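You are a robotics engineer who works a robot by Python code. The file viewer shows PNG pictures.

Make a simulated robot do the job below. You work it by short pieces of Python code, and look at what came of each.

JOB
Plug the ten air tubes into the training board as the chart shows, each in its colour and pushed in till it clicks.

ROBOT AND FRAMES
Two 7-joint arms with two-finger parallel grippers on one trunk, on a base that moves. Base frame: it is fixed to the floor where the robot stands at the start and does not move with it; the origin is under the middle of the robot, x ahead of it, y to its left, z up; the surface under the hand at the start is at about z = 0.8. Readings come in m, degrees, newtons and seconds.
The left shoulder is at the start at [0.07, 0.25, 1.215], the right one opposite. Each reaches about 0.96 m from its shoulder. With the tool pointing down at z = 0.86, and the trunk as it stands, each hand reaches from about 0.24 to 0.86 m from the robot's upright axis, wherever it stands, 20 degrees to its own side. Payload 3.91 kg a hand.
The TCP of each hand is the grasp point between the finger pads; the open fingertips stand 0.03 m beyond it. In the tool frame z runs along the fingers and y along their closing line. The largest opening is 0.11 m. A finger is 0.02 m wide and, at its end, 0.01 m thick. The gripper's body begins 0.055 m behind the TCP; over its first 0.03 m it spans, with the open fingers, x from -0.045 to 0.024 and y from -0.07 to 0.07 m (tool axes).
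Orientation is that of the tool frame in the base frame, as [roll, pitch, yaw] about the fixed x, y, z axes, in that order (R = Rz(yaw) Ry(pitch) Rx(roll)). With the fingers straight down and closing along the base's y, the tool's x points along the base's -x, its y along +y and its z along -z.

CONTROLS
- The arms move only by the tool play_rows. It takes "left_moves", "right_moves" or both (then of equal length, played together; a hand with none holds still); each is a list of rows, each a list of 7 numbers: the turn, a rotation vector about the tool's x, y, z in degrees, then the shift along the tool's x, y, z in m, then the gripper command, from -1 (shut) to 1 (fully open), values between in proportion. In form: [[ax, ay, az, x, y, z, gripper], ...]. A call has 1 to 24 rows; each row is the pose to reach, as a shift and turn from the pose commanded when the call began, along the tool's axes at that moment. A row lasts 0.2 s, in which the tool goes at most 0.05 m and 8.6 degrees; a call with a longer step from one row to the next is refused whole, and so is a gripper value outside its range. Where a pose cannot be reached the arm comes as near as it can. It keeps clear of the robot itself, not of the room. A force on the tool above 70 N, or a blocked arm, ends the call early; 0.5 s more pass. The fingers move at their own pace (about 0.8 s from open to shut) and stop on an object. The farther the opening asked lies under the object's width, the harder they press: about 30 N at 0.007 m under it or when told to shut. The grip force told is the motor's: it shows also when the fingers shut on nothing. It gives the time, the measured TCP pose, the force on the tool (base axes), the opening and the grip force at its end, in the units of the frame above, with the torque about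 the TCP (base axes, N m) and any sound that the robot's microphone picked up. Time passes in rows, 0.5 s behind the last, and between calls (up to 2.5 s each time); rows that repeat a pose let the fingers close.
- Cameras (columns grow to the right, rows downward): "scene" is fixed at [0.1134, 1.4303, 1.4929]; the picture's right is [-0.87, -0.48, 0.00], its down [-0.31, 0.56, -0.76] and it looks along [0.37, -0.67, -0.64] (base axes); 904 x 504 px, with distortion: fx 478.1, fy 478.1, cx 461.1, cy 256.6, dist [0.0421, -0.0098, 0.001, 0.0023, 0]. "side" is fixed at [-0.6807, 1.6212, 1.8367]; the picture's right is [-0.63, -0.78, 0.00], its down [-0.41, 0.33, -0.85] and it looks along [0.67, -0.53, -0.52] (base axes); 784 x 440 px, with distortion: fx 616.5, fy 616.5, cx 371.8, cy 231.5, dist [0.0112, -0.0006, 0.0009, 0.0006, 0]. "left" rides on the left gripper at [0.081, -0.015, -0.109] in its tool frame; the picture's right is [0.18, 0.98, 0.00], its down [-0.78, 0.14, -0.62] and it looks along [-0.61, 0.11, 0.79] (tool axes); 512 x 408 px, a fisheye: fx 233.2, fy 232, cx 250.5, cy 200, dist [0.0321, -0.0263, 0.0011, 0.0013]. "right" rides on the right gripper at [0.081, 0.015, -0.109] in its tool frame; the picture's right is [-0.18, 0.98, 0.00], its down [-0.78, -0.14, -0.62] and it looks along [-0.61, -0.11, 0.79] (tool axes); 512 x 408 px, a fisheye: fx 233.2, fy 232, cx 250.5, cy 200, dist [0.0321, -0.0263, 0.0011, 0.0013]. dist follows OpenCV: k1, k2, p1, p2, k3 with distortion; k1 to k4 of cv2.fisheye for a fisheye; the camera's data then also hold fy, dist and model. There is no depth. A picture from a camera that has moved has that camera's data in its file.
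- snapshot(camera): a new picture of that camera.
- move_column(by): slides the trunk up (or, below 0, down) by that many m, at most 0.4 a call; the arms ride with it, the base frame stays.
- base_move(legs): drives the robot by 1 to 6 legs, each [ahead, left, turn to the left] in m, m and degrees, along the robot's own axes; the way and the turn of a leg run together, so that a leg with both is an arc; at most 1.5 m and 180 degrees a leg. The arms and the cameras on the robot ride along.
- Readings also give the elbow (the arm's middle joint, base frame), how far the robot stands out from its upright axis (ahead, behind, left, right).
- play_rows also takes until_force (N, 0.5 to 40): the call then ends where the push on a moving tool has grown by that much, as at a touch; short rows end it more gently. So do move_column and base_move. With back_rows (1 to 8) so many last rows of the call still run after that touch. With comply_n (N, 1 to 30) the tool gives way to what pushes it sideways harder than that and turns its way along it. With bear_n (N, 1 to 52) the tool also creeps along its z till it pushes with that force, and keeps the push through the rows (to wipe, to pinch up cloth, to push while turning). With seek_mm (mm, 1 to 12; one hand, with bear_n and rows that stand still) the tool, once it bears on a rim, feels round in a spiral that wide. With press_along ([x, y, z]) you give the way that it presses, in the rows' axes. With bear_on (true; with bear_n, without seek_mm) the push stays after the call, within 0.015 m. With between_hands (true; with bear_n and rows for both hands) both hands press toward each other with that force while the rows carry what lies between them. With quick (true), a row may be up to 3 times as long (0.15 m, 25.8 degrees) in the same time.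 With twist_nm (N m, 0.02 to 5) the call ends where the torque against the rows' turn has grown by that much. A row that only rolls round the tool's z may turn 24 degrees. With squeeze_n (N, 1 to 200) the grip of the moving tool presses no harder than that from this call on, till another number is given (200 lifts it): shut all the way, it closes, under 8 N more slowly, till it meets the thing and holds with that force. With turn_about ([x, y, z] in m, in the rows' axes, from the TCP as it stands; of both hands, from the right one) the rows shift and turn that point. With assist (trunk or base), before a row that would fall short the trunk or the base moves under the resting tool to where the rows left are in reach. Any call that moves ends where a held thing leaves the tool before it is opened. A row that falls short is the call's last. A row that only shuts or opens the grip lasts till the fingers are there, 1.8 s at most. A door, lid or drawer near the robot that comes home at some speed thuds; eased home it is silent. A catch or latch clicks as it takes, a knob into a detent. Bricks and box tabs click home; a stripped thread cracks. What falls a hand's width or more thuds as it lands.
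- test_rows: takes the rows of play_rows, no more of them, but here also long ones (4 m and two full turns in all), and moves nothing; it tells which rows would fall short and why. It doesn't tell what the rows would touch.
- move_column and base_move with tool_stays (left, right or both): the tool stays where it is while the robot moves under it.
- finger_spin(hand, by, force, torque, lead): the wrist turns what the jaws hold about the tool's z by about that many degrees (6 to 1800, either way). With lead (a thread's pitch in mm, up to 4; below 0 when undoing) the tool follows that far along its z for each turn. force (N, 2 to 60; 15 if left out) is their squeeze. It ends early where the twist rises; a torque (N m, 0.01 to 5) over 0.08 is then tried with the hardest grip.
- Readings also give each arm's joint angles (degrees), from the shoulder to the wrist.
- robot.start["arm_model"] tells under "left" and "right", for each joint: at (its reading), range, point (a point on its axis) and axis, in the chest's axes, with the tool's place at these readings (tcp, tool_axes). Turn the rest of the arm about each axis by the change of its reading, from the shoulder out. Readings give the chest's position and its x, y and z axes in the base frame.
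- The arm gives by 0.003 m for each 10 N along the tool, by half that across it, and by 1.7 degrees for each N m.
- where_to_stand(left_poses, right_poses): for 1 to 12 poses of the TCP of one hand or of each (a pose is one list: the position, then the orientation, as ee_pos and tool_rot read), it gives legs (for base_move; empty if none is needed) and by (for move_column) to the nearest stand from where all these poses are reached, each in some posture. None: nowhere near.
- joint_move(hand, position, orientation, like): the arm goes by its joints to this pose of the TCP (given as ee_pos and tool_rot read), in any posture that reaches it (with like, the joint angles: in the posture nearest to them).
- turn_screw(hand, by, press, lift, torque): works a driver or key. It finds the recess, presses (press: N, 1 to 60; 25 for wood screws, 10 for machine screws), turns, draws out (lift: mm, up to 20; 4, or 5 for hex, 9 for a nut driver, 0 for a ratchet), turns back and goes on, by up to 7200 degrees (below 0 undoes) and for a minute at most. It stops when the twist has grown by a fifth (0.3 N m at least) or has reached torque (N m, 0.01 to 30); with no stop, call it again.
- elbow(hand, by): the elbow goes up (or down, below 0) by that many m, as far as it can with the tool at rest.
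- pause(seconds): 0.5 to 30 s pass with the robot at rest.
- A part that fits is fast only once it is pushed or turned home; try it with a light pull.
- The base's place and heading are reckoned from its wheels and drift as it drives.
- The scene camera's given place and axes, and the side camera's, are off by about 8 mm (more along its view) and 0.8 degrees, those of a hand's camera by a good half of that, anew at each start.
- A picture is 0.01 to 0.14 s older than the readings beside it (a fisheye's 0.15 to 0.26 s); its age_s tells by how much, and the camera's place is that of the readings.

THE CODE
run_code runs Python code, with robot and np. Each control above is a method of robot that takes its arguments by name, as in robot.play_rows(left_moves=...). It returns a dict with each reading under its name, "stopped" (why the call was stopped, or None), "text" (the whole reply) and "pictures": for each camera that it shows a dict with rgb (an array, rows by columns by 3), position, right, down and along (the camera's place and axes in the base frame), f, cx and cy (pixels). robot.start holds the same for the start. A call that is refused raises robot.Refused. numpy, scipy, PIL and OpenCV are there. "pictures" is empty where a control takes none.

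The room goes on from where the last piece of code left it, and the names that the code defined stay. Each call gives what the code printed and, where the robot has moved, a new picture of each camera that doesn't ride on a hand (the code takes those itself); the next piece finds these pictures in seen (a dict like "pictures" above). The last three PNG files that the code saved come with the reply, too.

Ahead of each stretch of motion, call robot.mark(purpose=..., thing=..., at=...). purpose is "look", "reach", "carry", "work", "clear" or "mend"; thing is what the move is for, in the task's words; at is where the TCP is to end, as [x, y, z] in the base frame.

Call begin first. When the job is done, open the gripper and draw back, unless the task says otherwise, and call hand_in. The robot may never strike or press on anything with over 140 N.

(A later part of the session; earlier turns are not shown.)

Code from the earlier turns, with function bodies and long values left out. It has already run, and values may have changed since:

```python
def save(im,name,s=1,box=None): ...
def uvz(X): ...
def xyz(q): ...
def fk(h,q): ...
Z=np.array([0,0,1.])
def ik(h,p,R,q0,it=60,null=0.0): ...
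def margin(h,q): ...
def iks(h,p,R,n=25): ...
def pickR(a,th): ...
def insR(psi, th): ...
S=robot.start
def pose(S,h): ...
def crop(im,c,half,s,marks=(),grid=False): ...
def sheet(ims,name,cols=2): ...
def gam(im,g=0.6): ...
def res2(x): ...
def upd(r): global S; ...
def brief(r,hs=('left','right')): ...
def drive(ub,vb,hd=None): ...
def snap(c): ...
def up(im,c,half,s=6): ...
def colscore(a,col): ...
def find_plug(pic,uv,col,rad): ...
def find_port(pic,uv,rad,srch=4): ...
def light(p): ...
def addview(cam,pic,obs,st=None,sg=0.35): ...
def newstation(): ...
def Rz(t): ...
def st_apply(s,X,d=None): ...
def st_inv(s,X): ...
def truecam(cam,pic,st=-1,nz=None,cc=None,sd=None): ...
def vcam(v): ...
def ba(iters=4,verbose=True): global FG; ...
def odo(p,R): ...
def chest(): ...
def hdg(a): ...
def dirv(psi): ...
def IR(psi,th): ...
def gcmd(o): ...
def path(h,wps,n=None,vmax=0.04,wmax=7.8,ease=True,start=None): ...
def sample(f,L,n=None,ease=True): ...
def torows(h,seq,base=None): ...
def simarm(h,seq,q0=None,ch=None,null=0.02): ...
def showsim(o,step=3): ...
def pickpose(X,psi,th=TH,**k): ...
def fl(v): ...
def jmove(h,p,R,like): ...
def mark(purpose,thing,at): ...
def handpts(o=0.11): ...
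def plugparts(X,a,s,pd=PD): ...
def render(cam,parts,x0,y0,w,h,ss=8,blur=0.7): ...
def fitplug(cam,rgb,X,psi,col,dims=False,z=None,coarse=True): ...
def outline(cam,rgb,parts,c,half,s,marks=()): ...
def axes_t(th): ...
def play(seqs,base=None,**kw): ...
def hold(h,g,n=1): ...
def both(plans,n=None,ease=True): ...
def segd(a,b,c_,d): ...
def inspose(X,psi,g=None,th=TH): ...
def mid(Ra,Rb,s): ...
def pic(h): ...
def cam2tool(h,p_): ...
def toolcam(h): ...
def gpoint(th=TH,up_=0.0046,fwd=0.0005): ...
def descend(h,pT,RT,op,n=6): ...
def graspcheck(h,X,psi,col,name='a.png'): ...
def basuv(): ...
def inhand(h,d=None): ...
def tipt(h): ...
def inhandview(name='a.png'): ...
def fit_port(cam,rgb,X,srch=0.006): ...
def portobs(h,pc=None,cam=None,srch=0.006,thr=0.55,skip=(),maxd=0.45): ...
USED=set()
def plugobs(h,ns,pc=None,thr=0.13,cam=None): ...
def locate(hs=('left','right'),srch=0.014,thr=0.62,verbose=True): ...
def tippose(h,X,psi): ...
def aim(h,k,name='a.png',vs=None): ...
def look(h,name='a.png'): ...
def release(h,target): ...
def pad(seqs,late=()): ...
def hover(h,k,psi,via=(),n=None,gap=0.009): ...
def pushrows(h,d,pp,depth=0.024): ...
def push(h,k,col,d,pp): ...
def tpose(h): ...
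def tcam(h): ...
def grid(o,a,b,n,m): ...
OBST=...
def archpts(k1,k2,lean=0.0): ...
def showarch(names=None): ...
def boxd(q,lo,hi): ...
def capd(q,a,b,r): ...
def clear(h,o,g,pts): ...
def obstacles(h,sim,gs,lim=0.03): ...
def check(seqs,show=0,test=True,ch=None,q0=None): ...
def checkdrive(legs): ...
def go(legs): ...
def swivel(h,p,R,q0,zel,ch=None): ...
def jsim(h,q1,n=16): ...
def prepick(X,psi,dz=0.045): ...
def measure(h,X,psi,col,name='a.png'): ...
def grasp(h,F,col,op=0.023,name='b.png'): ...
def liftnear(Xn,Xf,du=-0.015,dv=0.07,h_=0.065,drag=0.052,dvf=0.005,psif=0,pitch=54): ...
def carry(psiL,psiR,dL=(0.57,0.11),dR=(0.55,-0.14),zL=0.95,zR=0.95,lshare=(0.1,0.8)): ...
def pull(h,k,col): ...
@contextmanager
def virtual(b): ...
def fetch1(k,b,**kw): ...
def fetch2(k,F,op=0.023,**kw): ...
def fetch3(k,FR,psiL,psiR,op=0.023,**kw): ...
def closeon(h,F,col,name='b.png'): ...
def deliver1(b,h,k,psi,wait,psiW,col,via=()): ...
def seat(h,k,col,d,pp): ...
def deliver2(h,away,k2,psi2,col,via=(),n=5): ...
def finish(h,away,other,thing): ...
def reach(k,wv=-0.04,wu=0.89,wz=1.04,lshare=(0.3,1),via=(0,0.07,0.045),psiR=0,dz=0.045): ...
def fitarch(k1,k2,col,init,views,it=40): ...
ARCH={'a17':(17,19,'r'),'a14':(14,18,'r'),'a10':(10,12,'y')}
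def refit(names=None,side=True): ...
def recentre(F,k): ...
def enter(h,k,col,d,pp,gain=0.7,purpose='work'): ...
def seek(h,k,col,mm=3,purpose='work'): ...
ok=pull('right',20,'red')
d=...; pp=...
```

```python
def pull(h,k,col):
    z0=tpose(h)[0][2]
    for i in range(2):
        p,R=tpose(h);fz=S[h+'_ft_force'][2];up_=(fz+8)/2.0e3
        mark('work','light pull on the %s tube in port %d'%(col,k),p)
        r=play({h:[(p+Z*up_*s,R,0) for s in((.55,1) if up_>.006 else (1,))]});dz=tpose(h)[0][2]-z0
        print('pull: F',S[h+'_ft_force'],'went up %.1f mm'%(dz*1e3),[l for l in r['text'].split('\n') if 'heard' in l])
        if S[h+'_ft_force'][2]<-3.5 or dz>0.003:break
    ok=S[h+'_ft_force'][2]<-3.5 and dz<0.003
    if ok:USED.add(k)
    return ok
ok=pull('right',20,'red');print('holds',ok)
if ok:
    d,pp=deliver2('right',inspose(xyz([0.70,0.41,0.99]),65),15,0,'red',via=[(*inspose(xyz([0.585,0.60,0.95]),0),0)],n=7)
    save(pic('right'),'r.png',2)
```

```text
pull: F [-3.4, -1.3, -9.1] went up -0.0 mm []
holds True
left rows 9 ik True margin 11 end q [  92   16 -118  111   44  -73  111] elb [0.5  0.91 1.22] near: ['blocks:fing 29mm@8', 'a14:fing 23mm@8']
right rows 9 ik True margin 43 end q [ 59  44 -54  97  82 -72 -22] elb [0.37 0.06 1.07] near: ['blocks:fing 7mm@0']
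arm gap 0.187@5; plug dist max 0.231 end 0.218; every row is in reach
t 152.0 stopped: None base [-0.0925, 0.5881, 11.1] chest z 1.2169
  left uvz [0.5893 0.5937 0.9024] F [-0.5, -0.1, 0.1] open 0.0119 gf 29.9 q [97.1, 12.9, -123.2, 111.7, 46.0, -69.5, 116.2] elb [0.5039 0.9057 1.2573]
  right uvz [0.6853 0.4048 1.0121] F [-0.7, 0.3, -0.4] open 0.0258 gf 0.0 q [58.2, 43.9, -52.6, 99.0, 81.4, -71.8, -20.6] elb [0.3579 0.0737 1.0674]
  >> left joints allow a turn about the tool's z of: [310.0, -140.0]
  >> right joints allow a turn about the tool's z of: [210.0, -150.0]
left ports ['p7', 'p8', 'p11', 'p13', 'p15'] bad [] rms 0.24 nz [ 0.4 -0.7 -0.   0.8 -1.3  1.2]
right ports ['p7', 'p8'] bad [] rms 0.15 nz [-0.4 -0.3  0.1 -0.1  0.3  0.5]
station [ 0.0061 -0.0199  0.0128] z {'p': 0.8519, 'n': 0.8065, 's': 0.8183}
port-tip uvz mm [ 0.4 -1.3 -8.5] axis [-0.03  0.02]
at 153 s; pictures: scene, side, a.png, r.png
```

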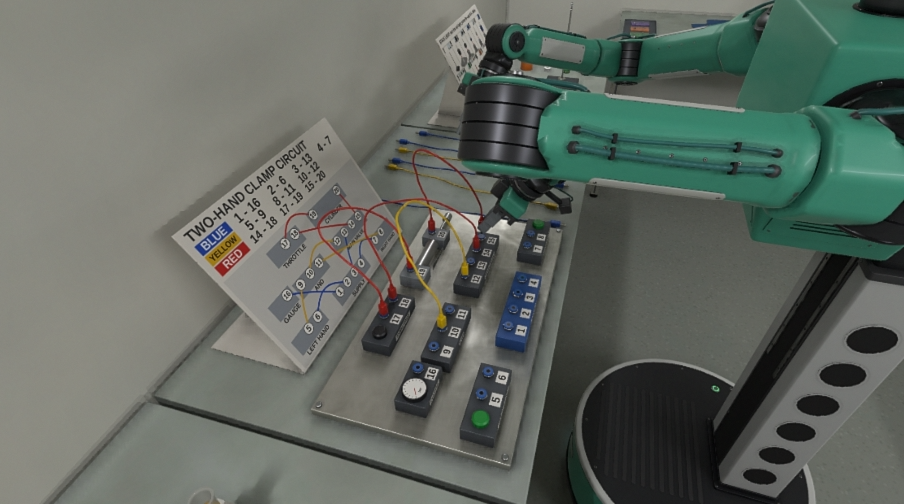

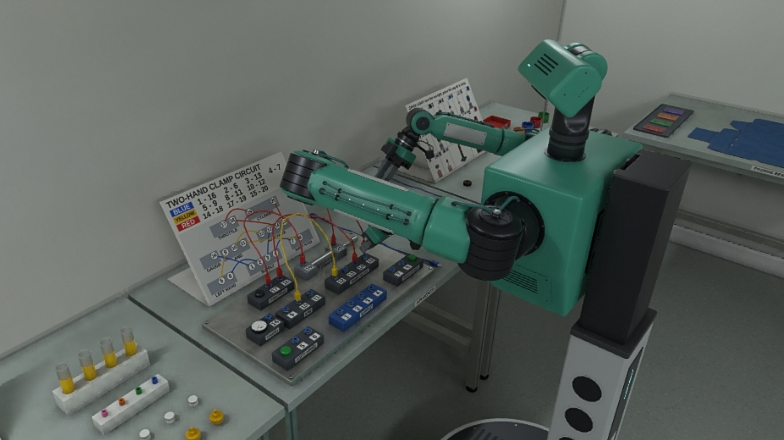

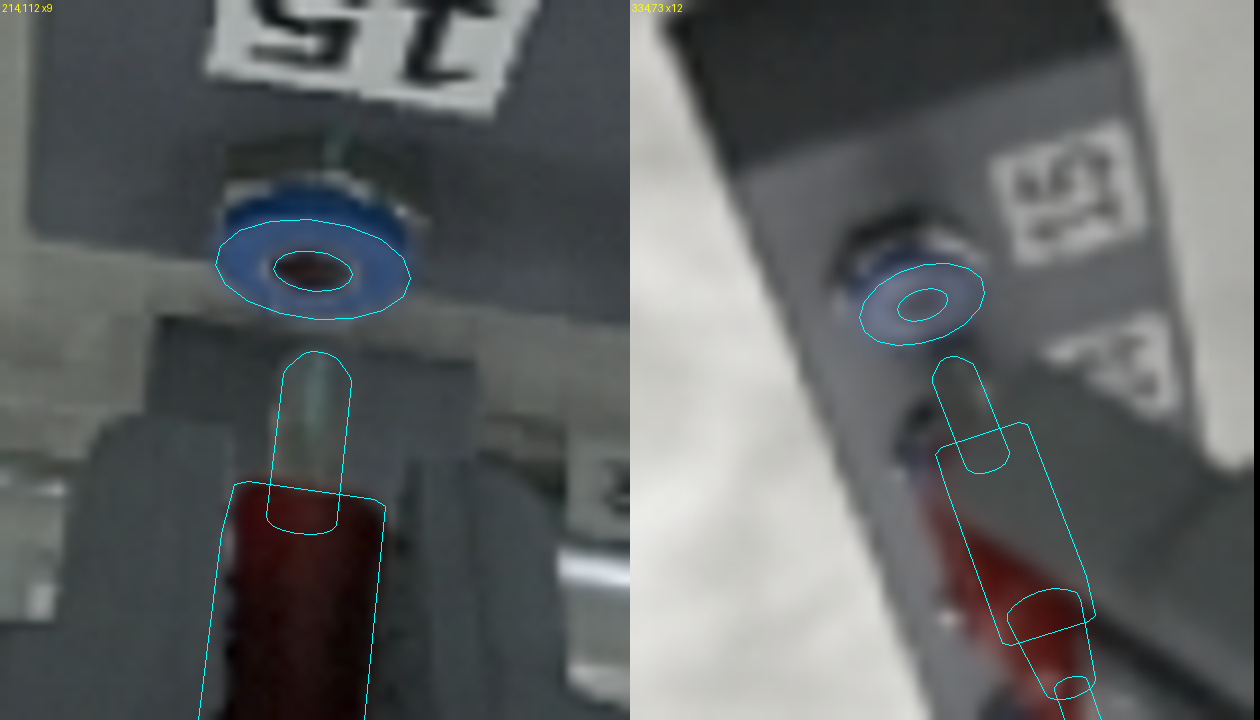

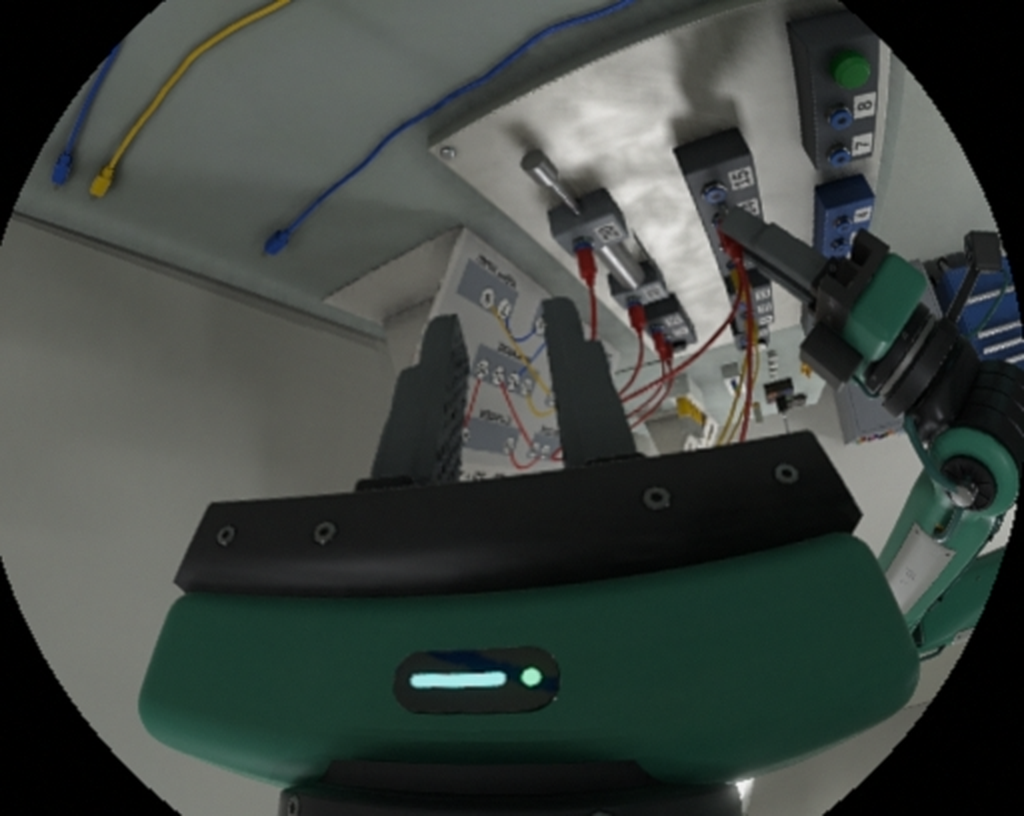

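```python
def pushrows(h,d,pp,depth=0.024):
    pt,Rt=pp;lat=np.array([d[0],d[1],0])*0.7;gap=-d[2];z1=max(gap-.004,.001)
    zs=[z1*.5,z1]+list(np.linspace(z1,gap+depth,7)[1:])
    return [(pt+lat*(1 if i else .7)-Z*z,Rt,0) for i,z in enumerate(zs)]
if seat('left',15,'red',d,pp):
    ub,vb=basuv()
    s1=release('left',(xyz([ub+0.43,vb+0.11,1.09]),IR(-5,5)))
    if check({'left':s1}):
        mark('clear','red air tube 15-20',s1[-1][0]);r=play({'left':s1});brief(r)
    OBST['a15']=archpts(15,20,0);ARCH['a15']=(15,20,'r');showarch();save(pic('right'),'r.png',2)
```

```text
t 154.7 stopped: None base [-0.0925, 0.5881, 11.2] chest z 1.2187
  left uvz [0.5908 0.5924 0.8796] F [-2.2, 3.9, 27.5] open 0.0119 gf 30.6 q [94.2, 11.7, -124.6, 109.7, 42.1, -69.6, 118.1] elb [0.5098 0.9042 1.24  ]
  >> left joints allow a turn about the tool's z of: [310.0, -140.0]
  >> heard: snap
went down 22.8 mm, gap was 8.5
pull: F [0.1, -0.4, -5.5] went up 6.6 mm []
port 15 holds False
at 156 s; pictures: scene, side, b.png
```

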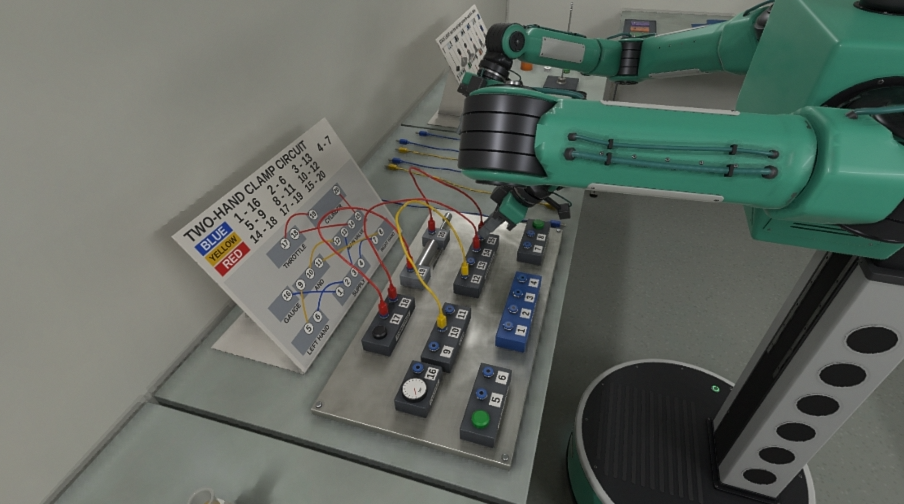

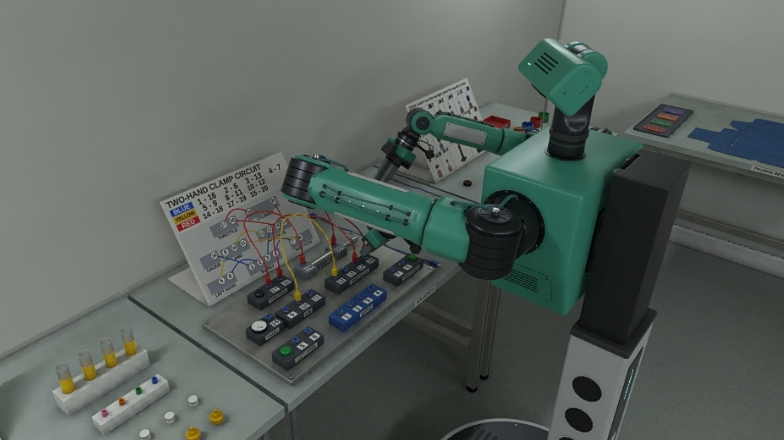

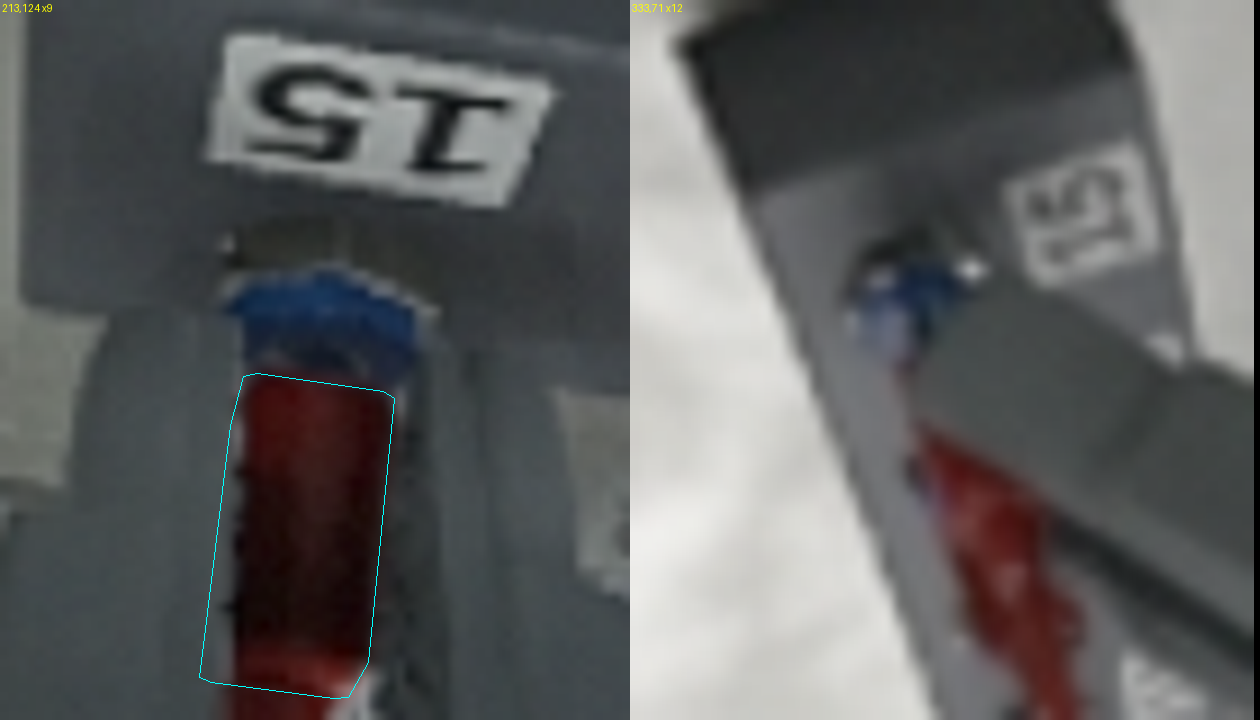

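```python
def pull(h,k,col):
    z0=tpose(h)[0][2]
    for i in range(3):
        p,R=tpose(h);fz=S[h+'_ft_force'][2];up_=(fz+5.5)/2.25e3 if i==0 else (fz+6)/2.3e3
        mark('work','light pull on the %s tube in port %d'%(col,k),p)
        r=play({h:[(p+Z*up_*s,R,0) for s in((.55,1) if up_>.006 else (1,))]});dz=tpose(h)[0][2]-z0
        print('pull: F',S[h+'_ft_force'],'went up %.1f mm'%(dz*1e3),[l for l in r['text'].split('\n') if 'heard' in l])
        if S[h+'_ft_force'][2]<-2.8 or dz>0.003:break
    ok=S[h+'_ft_force'][2]<-2.8 and dz<0.003
    if ok:USED.add(k)
    return ok
p,R=tpose('left');mark('mend','red air tube at port 15',p+Z*.015)
r=play({'left':[(p+Z*z,R,0) for z in(.005,.010,.014)]});brief(r,['left'])
d,pp=aim('left',15)
```

```text
t 157.2 stopped: None base [-0.0925, 0.5881, 11.1] chest z 1.2155
  left uvz [0.5908 0.5924 0.9018] F [0.7, -1.1, -0.8] open 0.0119 gf 30.4 q [97.4, 12.6, -123.2, 111.5, 46.4, -69.3, 116.2] elb [0.5038 0.9098 1.2538]
  >> left joints allow a turn about the tool's z of: [310.0, -140.0]
  >> heard: pop
left ports ['p7', 'p8', 'p11', 'p13', 'p15'] bad [] rms 0.21 nz [ 0.7 -1.  -0.1  0.1 -2.   0.1]
right ports ['p7', 'p8'] bad [] rms 0.21 nz [-0.4 -0.2  0.2 -0.   0.4  0.4]
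station [ 0.006  -0.0196  0.0123] z {'p': 0.8519, 'n': 0.8066, 's': 0.8184}
port-tip uvz mm [ 0.1  0.2 -8. ] axis [-0.08  0.  ]
at 158 s; pictures: scene, side, a.png
```

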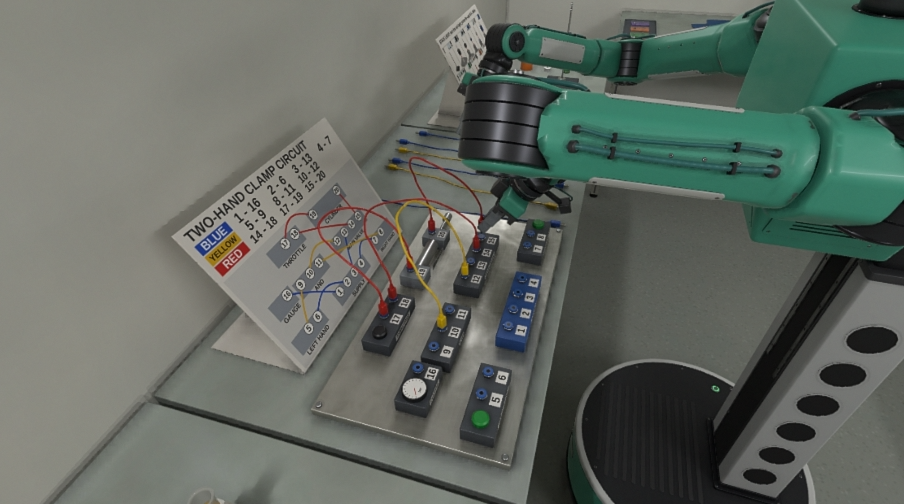

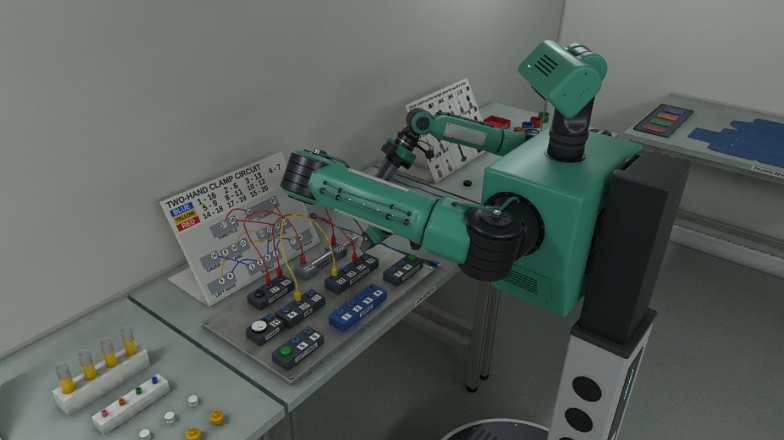

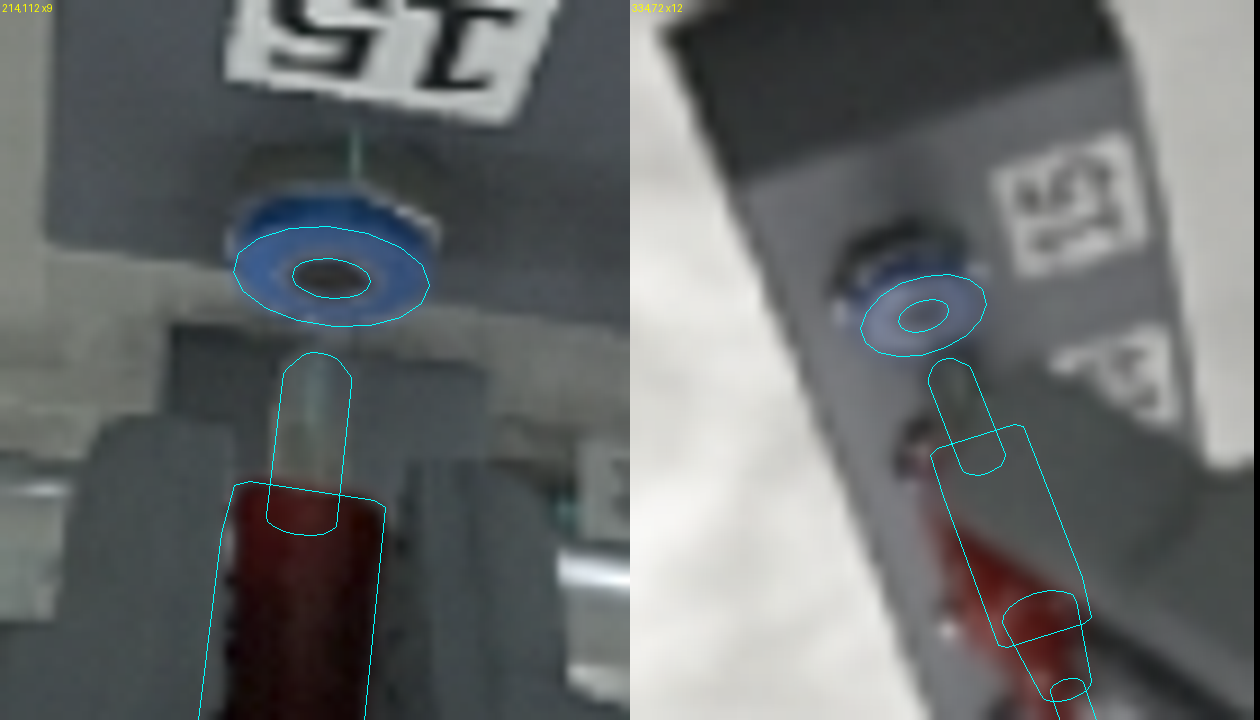

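```python
ok=seat('left',15,'red',d,pp)
```

```text
t 159.8 stopped: None base [-0.0925, 0.5881, 11.2] chest z 1.2157
  left uvz [0.5894 0.5917 0.8804] F [-0.1, 3.6, 23.5] open 0.0119 gf 30.3 q [94.2, 12.0, -124.1, 109.9, 42.4, -70.0, 117.7] elb [0.5036 0.9016 1.2312]
  >> left joints allow a turn about the tool's z of: [310.0, -140.0]
  >> heard: snap
went down 21.4 mm, gap was 8.0
pull: F [-0.3, -1.7, -5.2] went up 1.9 mm []
port 15 holds True
at 161 s; pictures: scene, side, b.png
```

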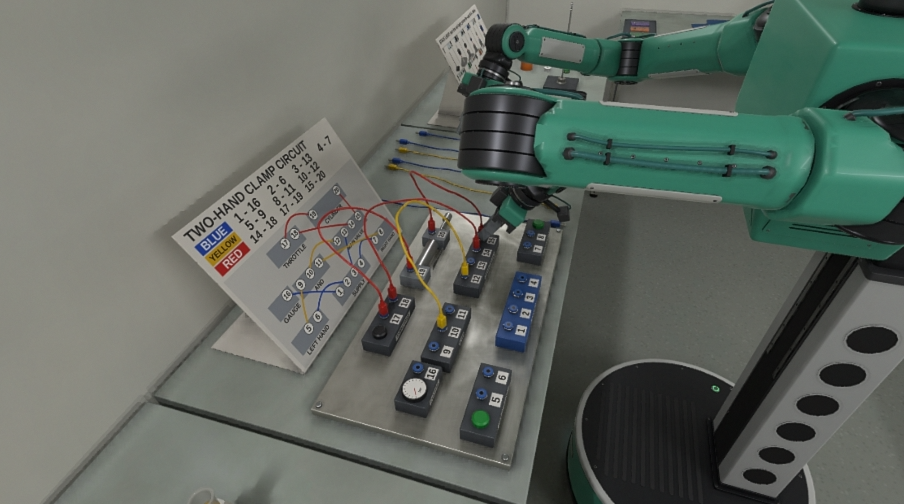

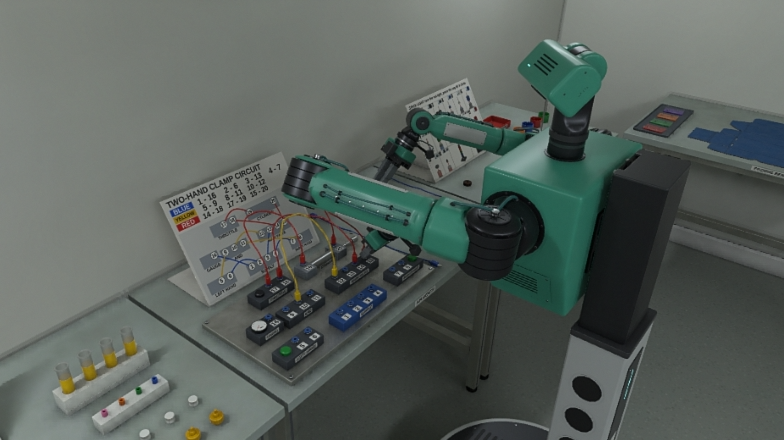

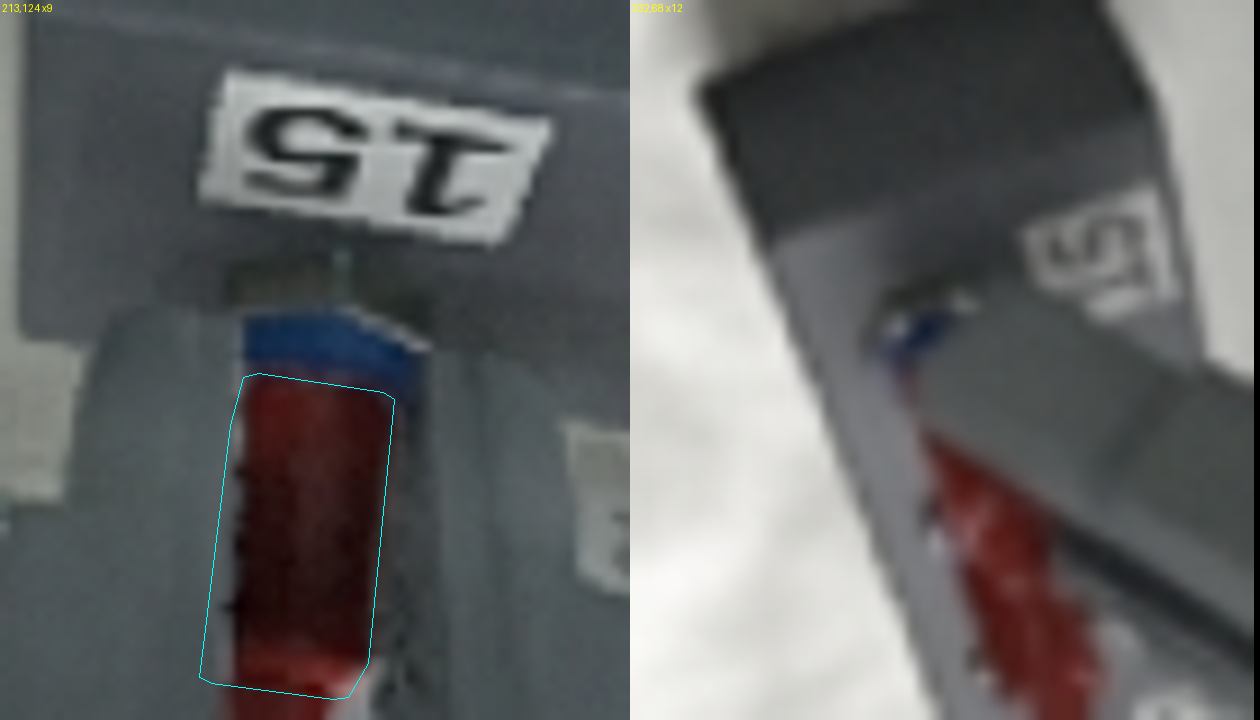

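```python
ub,vb=basuv()
s1=release('left',(xyz([ub+0.43,vb+0.11,1.09]),IR(-5,5)))
if check({'left':s1}):
    mark('clear','red air tube 15-20',s1[-1][0]);r=play({'left':s1});brief(r)
OBST['a15']=archpts(15,20,0);ARCH['a15']=(15,20,'r');showarch();save(pic('right'),'r.png',2);save(pic('left'),'l.png',2)
```

```text
left rows 11 ik True margin 15 end q [ 111   39 -102  129   99  -80   84] elb [0.42 1.05 1.33] near: ['blocks:fing 8mm@0', 'a14:fing 15mm@0']
arm gap 0.243@0; plug dist max 0.359 end 0.359; every row is in reach
t 163.9 stopped: None base [-0.0925, 0.5881, 11.2] chest z 1.2177
  left uvz [0.4635 0.6987 1.0876] F [-0.7, -0.5, -0.1] open 0.0259 gf 0.1 q [116.7, 36.9, -107.3, 130.2, 100.1, -75.6, 84.7] elb [0.4117 1.062  1.3625]
  right uvz [0.6848 0.4066 1.0126] F [1.1, 0.7, -0.6] open 0.0258 gf 0.0 q [58.4, 44.0, -53.0, 98.9, 81.6, -71.5, -20.7] elb [0.3601 0.0697 1.0697]
  >> left joints allow a turn about the tool's z of: [250.0, -90.0]
at 164 s; pictures: scene, side, arch.png, r.png, l.png
```

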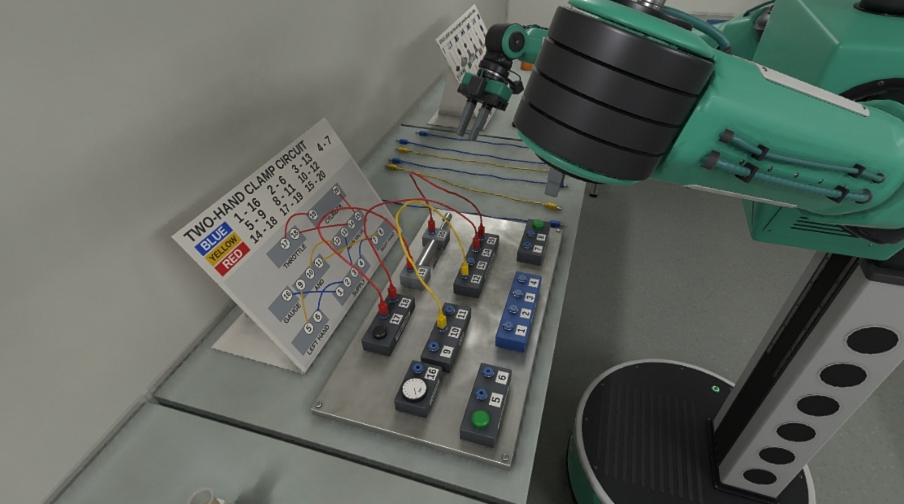

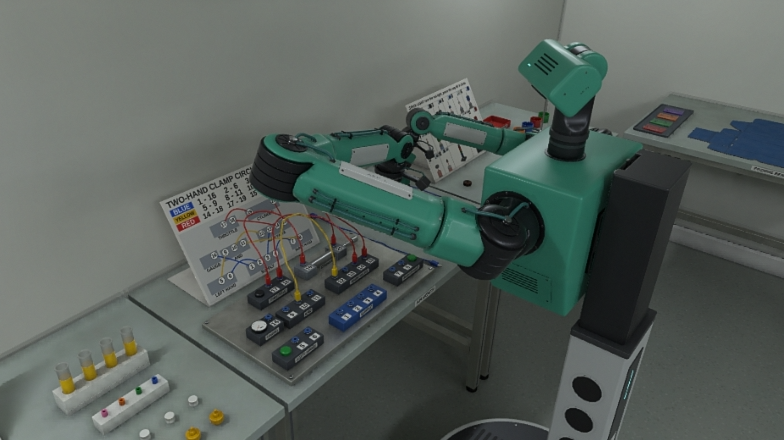

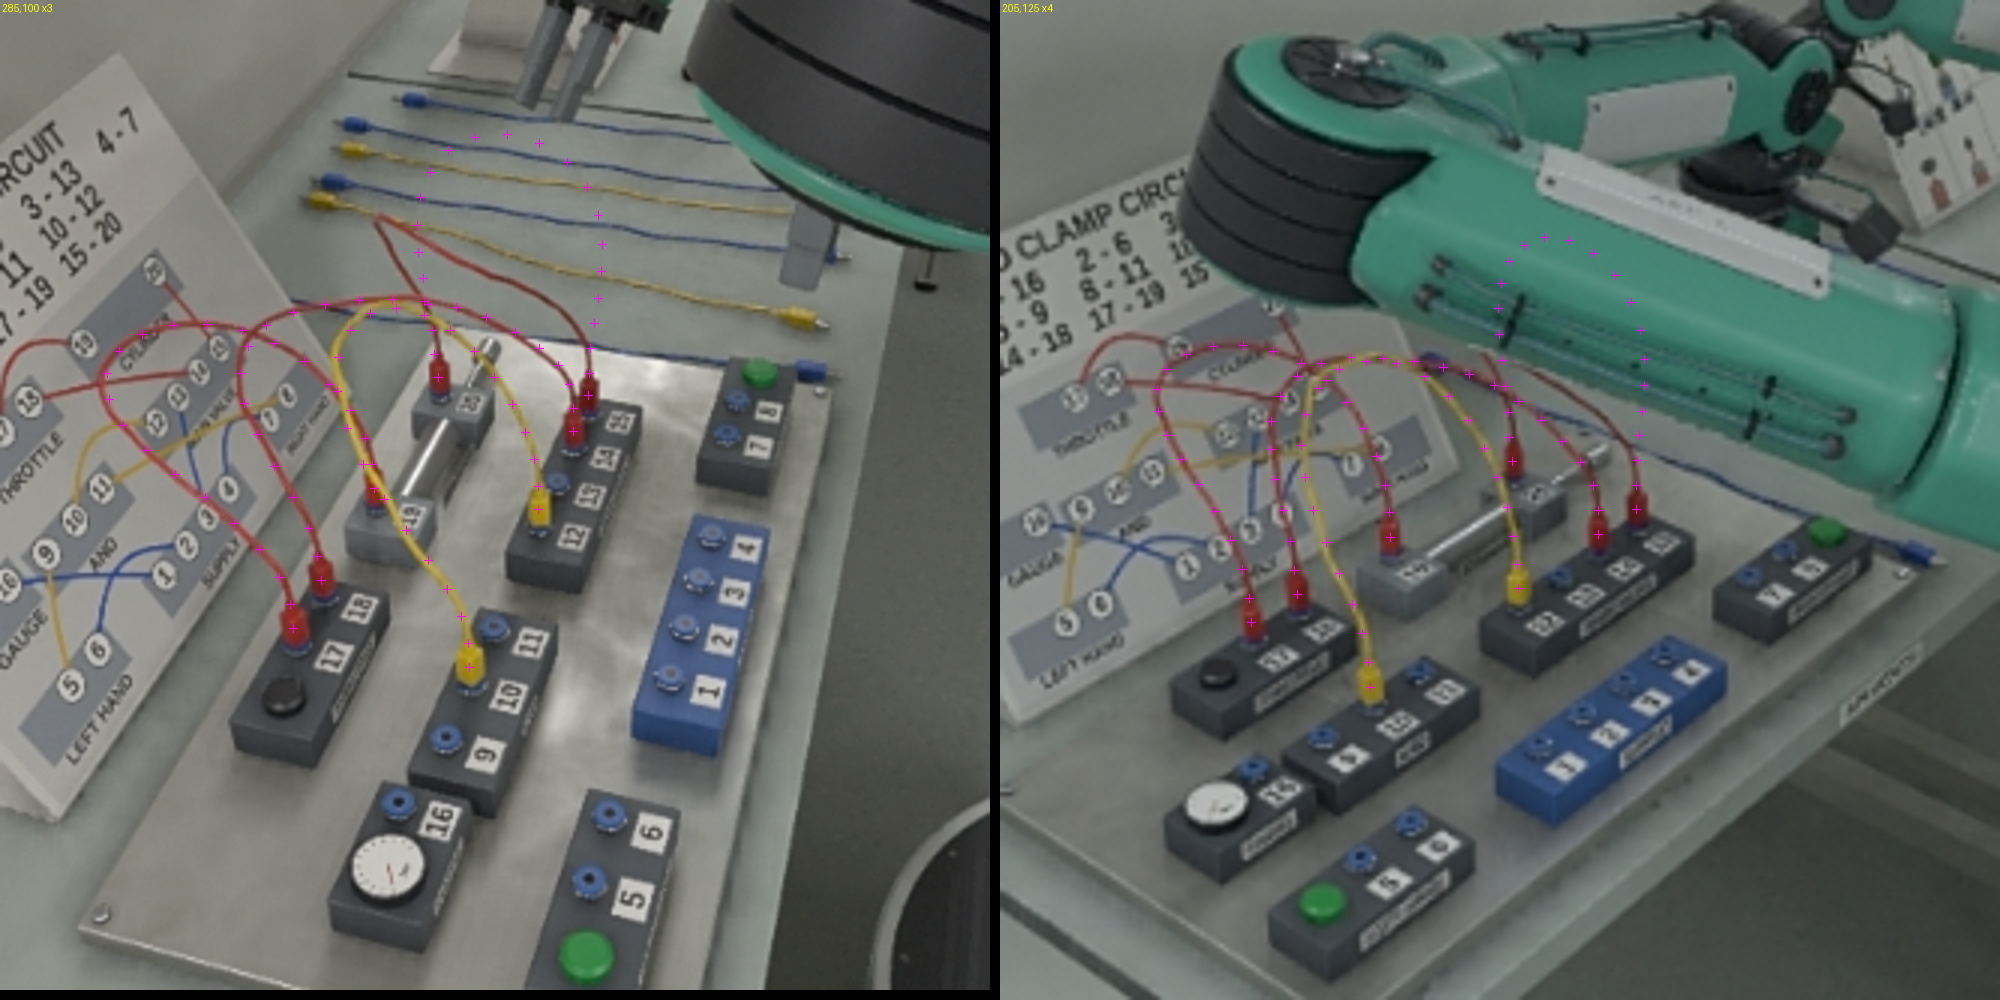

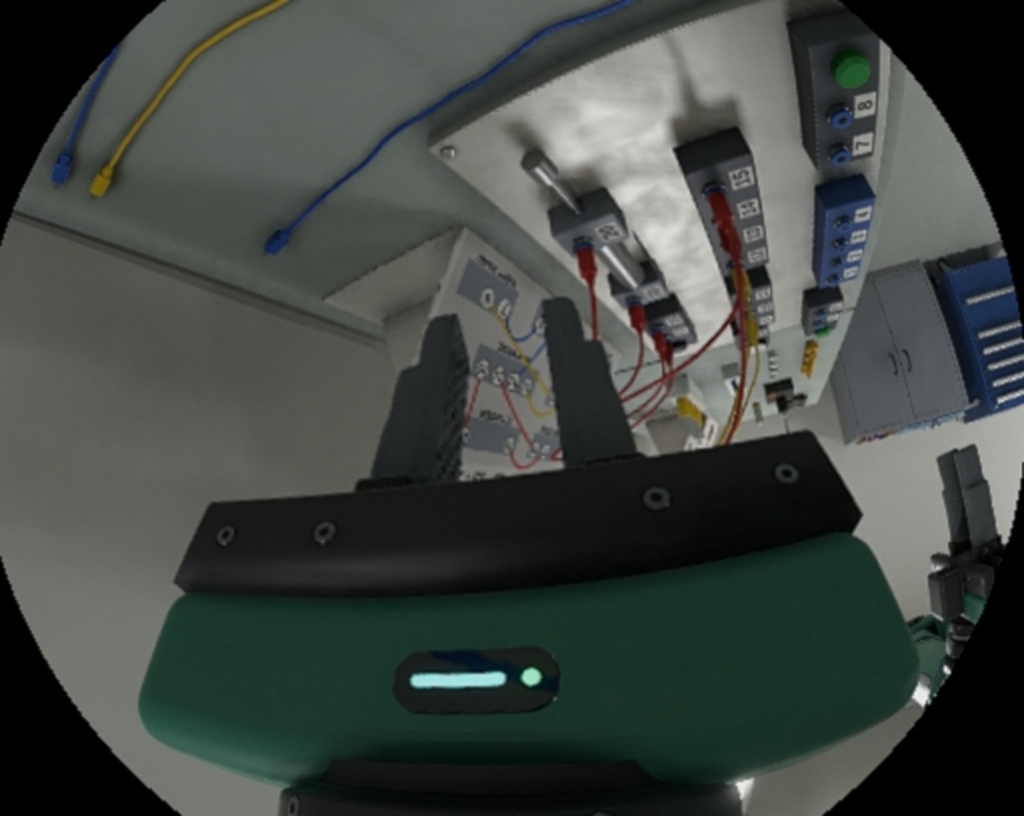

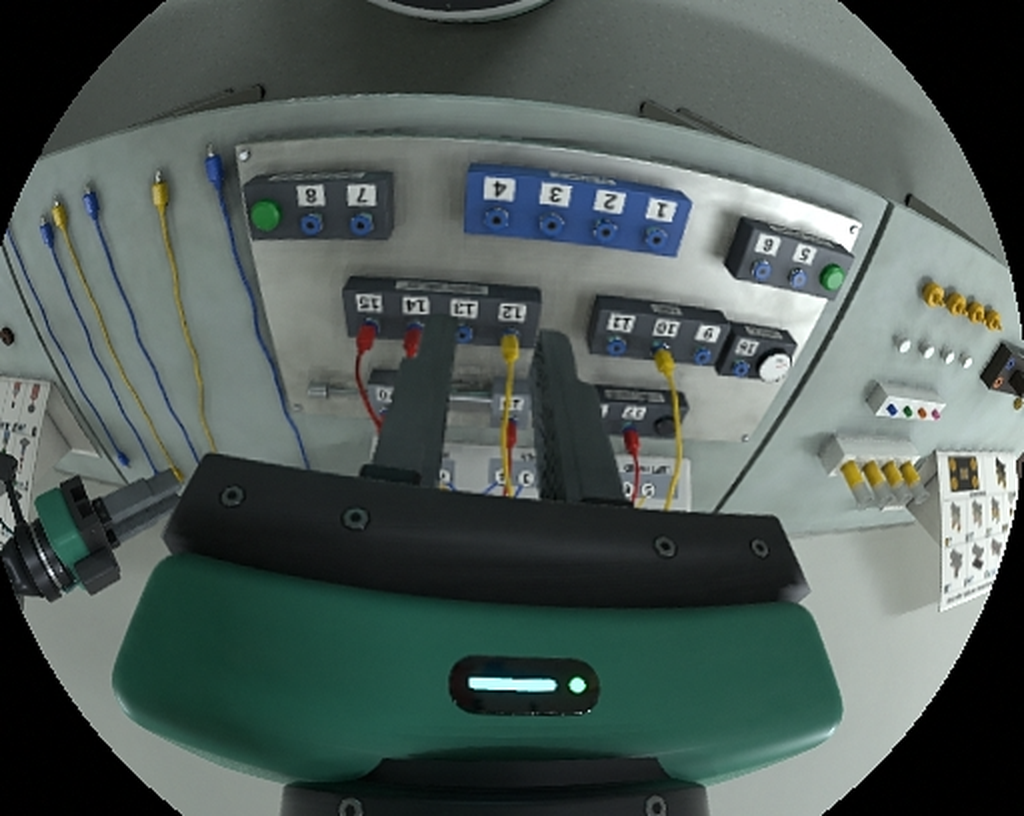

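```python
a=archpts(15,20,35)
if uvz(a[20])[1]<0.585:a=archpts(15,20,-35)
OBST['a15']=a;refit(['a15'],side=False)
def simpick(k,b,**kw):
    print(b);checkdrive([b])
    with virtual(b):
        seqs=reach(k,**kw);check(seqs)
        e=seqs['left'][-1];q={h:check.sims[h][-1]['q'] for h in check.sims}
        s=simarm('left',[e,(e[0]-Z*.045,e[1],.02)],q0=q['left']);print('at grasp',np.round(uvz(s[-1]['elb']),2),obstacles('left',s,[.022]*2))
simpick(8,(0.125,0.40),wv=-0.05,via=(0,0.05,0.06),psiR=-5)
simpick(8,(0.125,0.34),wv=-0.05,via=(0,0.05,0.06),psiR=-5)
```

```text
a15 [[0.614, 0.593, 0.923], [0.626, 0.649, 0.986], [0.686, 0.675, 1.031], [0.739, 0.629, 1.001], [0.728, 0.594, 0.925]]
(0.125, 0.4)
drive left near: []
drive right near: []
left rows 18 ik True margin 15 end q [  76    6 -107   83  128  -92   64] elb [0.58 0.67 1.11] near: []
right rows 18 ik True margin 34 end q [  84   34  -91   94   32  -68 -102] elb [ 0.54 -0.06  1.18] near: []
arm gap 0.195@15; plug dist max 0.469 end 0.469; every row is in reach
at grasp [0.58 0.66 1.08] ['a15:elb 21mm@1']
(0.125, 0.34)
drive left near: []
drive right near: []
left rows 18 ik True margin 15 end q [  77   14 -109   89  127  -91   62] elb [0.58 0.66 1.12] near: []
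right rows 18 ik True margin 33 end q [ 86  26 -94  91  32 -70 -98] elb [ 0.56 -0.07  1.19] near: []
arm gap 0.199@16; plug dist max 0.469 end 0.469; every row is in reach
at grasp [0.57 0.66 1.1 ] []
at 164 s; pictures: scene, side, arch.png
```

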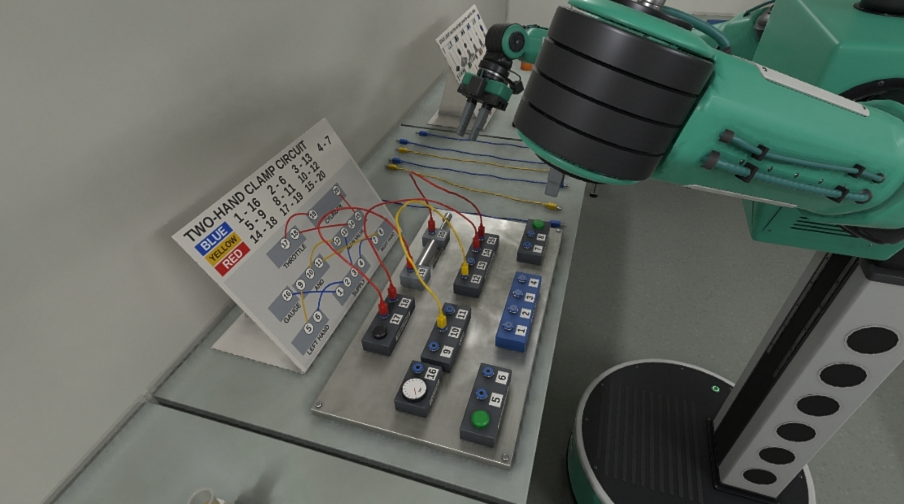

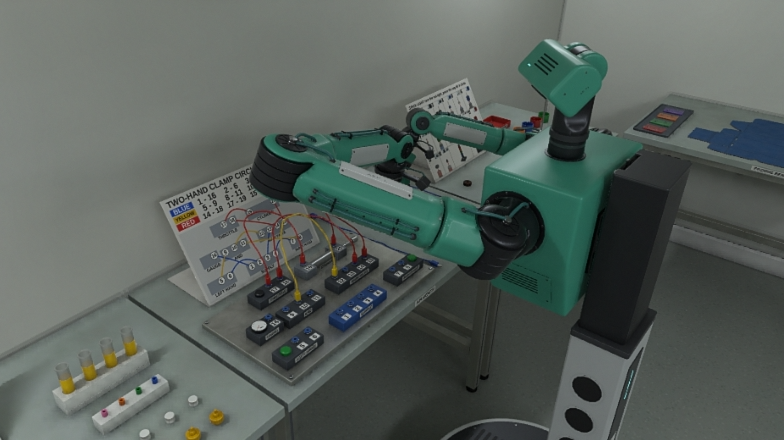

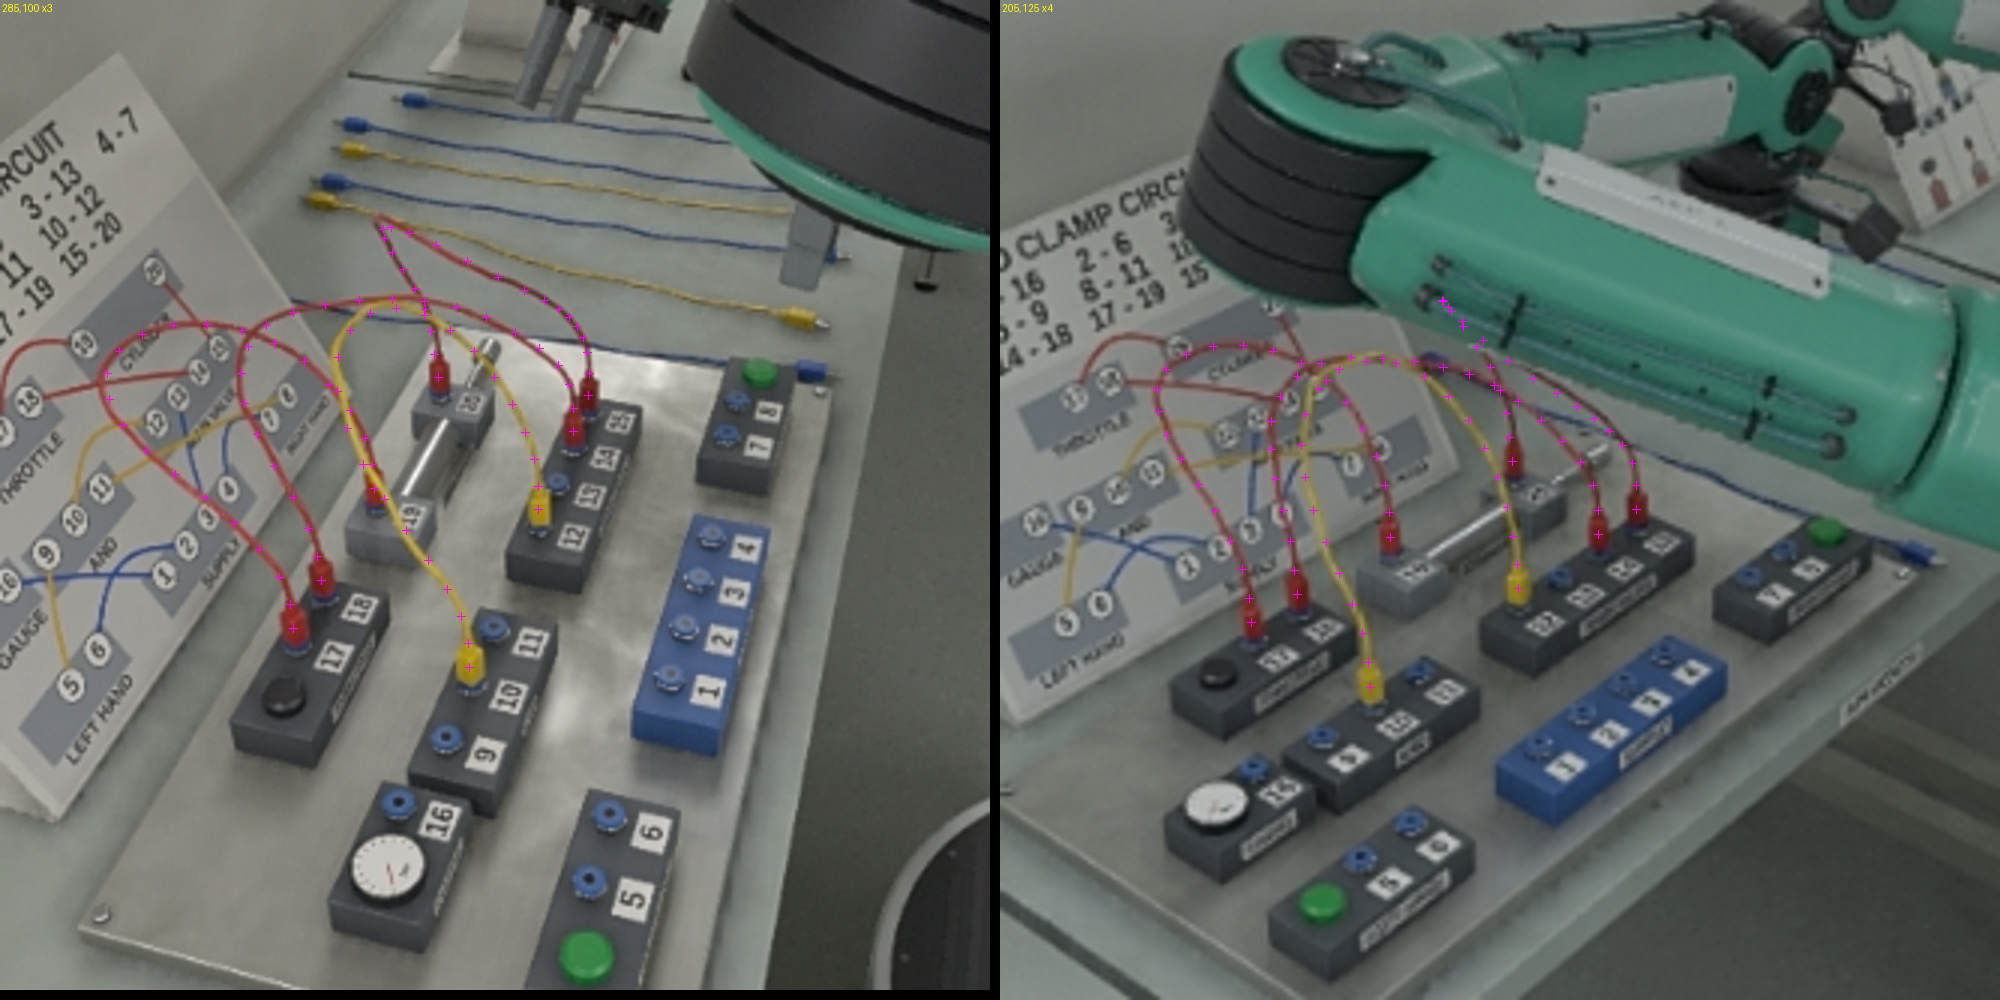

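```python
F=fetch1(8,[(0.125,0.365)],wv=-0.05,via=(0,0.05,0.06),psiR=-5)
```

```text
base [0.126 0.369] hdg 11.1 stopped None
left rows 18 ik True margin 14 end q [  76   11 -108   87  127  -91   63] elb [0.58 0.67 1.12] near: []
right rows 18 ik True margin 34 end q [  85   30  -92   92   32  -69 -100] elb [ 0.55 -0.07  1.18] near: []
arm gap 0.198@15; plug dist max 0.469 end 0.469; every row is in reach
t 171.1 stopped: None base [0.0373, 0.3997, 11.1] chest z 1.2178
  left uvz [0.5018 0.363  0.8704] F [-1.1, -0.1, -0.2] open 0.0398 gf 0.0 q [80.3, 9.1, -113.0, 87.3, 131.3, -87.7, 61.0] elb [0.5916 0.6692 1.1439]
  right uvz [0.8835 0.2388 1.0412] F [-0.2, 0.5, 0.0] open 0.0388 gf 0.1 q [83.8, 30.5, -90.4, 93.8, 31.5, -70.4, -100.8] elb [ 0.5388 -0.0604  1.1792]
  >> left joints allow a turn about the tool's z of: [240.0, -130.0]
  >> right joints allow a turn about the tool's z of: [290.0, -110.0]
plug [0.4861 0.3584 0.8062] moved [-2.   0.3] psi 170.6 rms 0.10
at 171 s; pictures: scene, side, a.png
```

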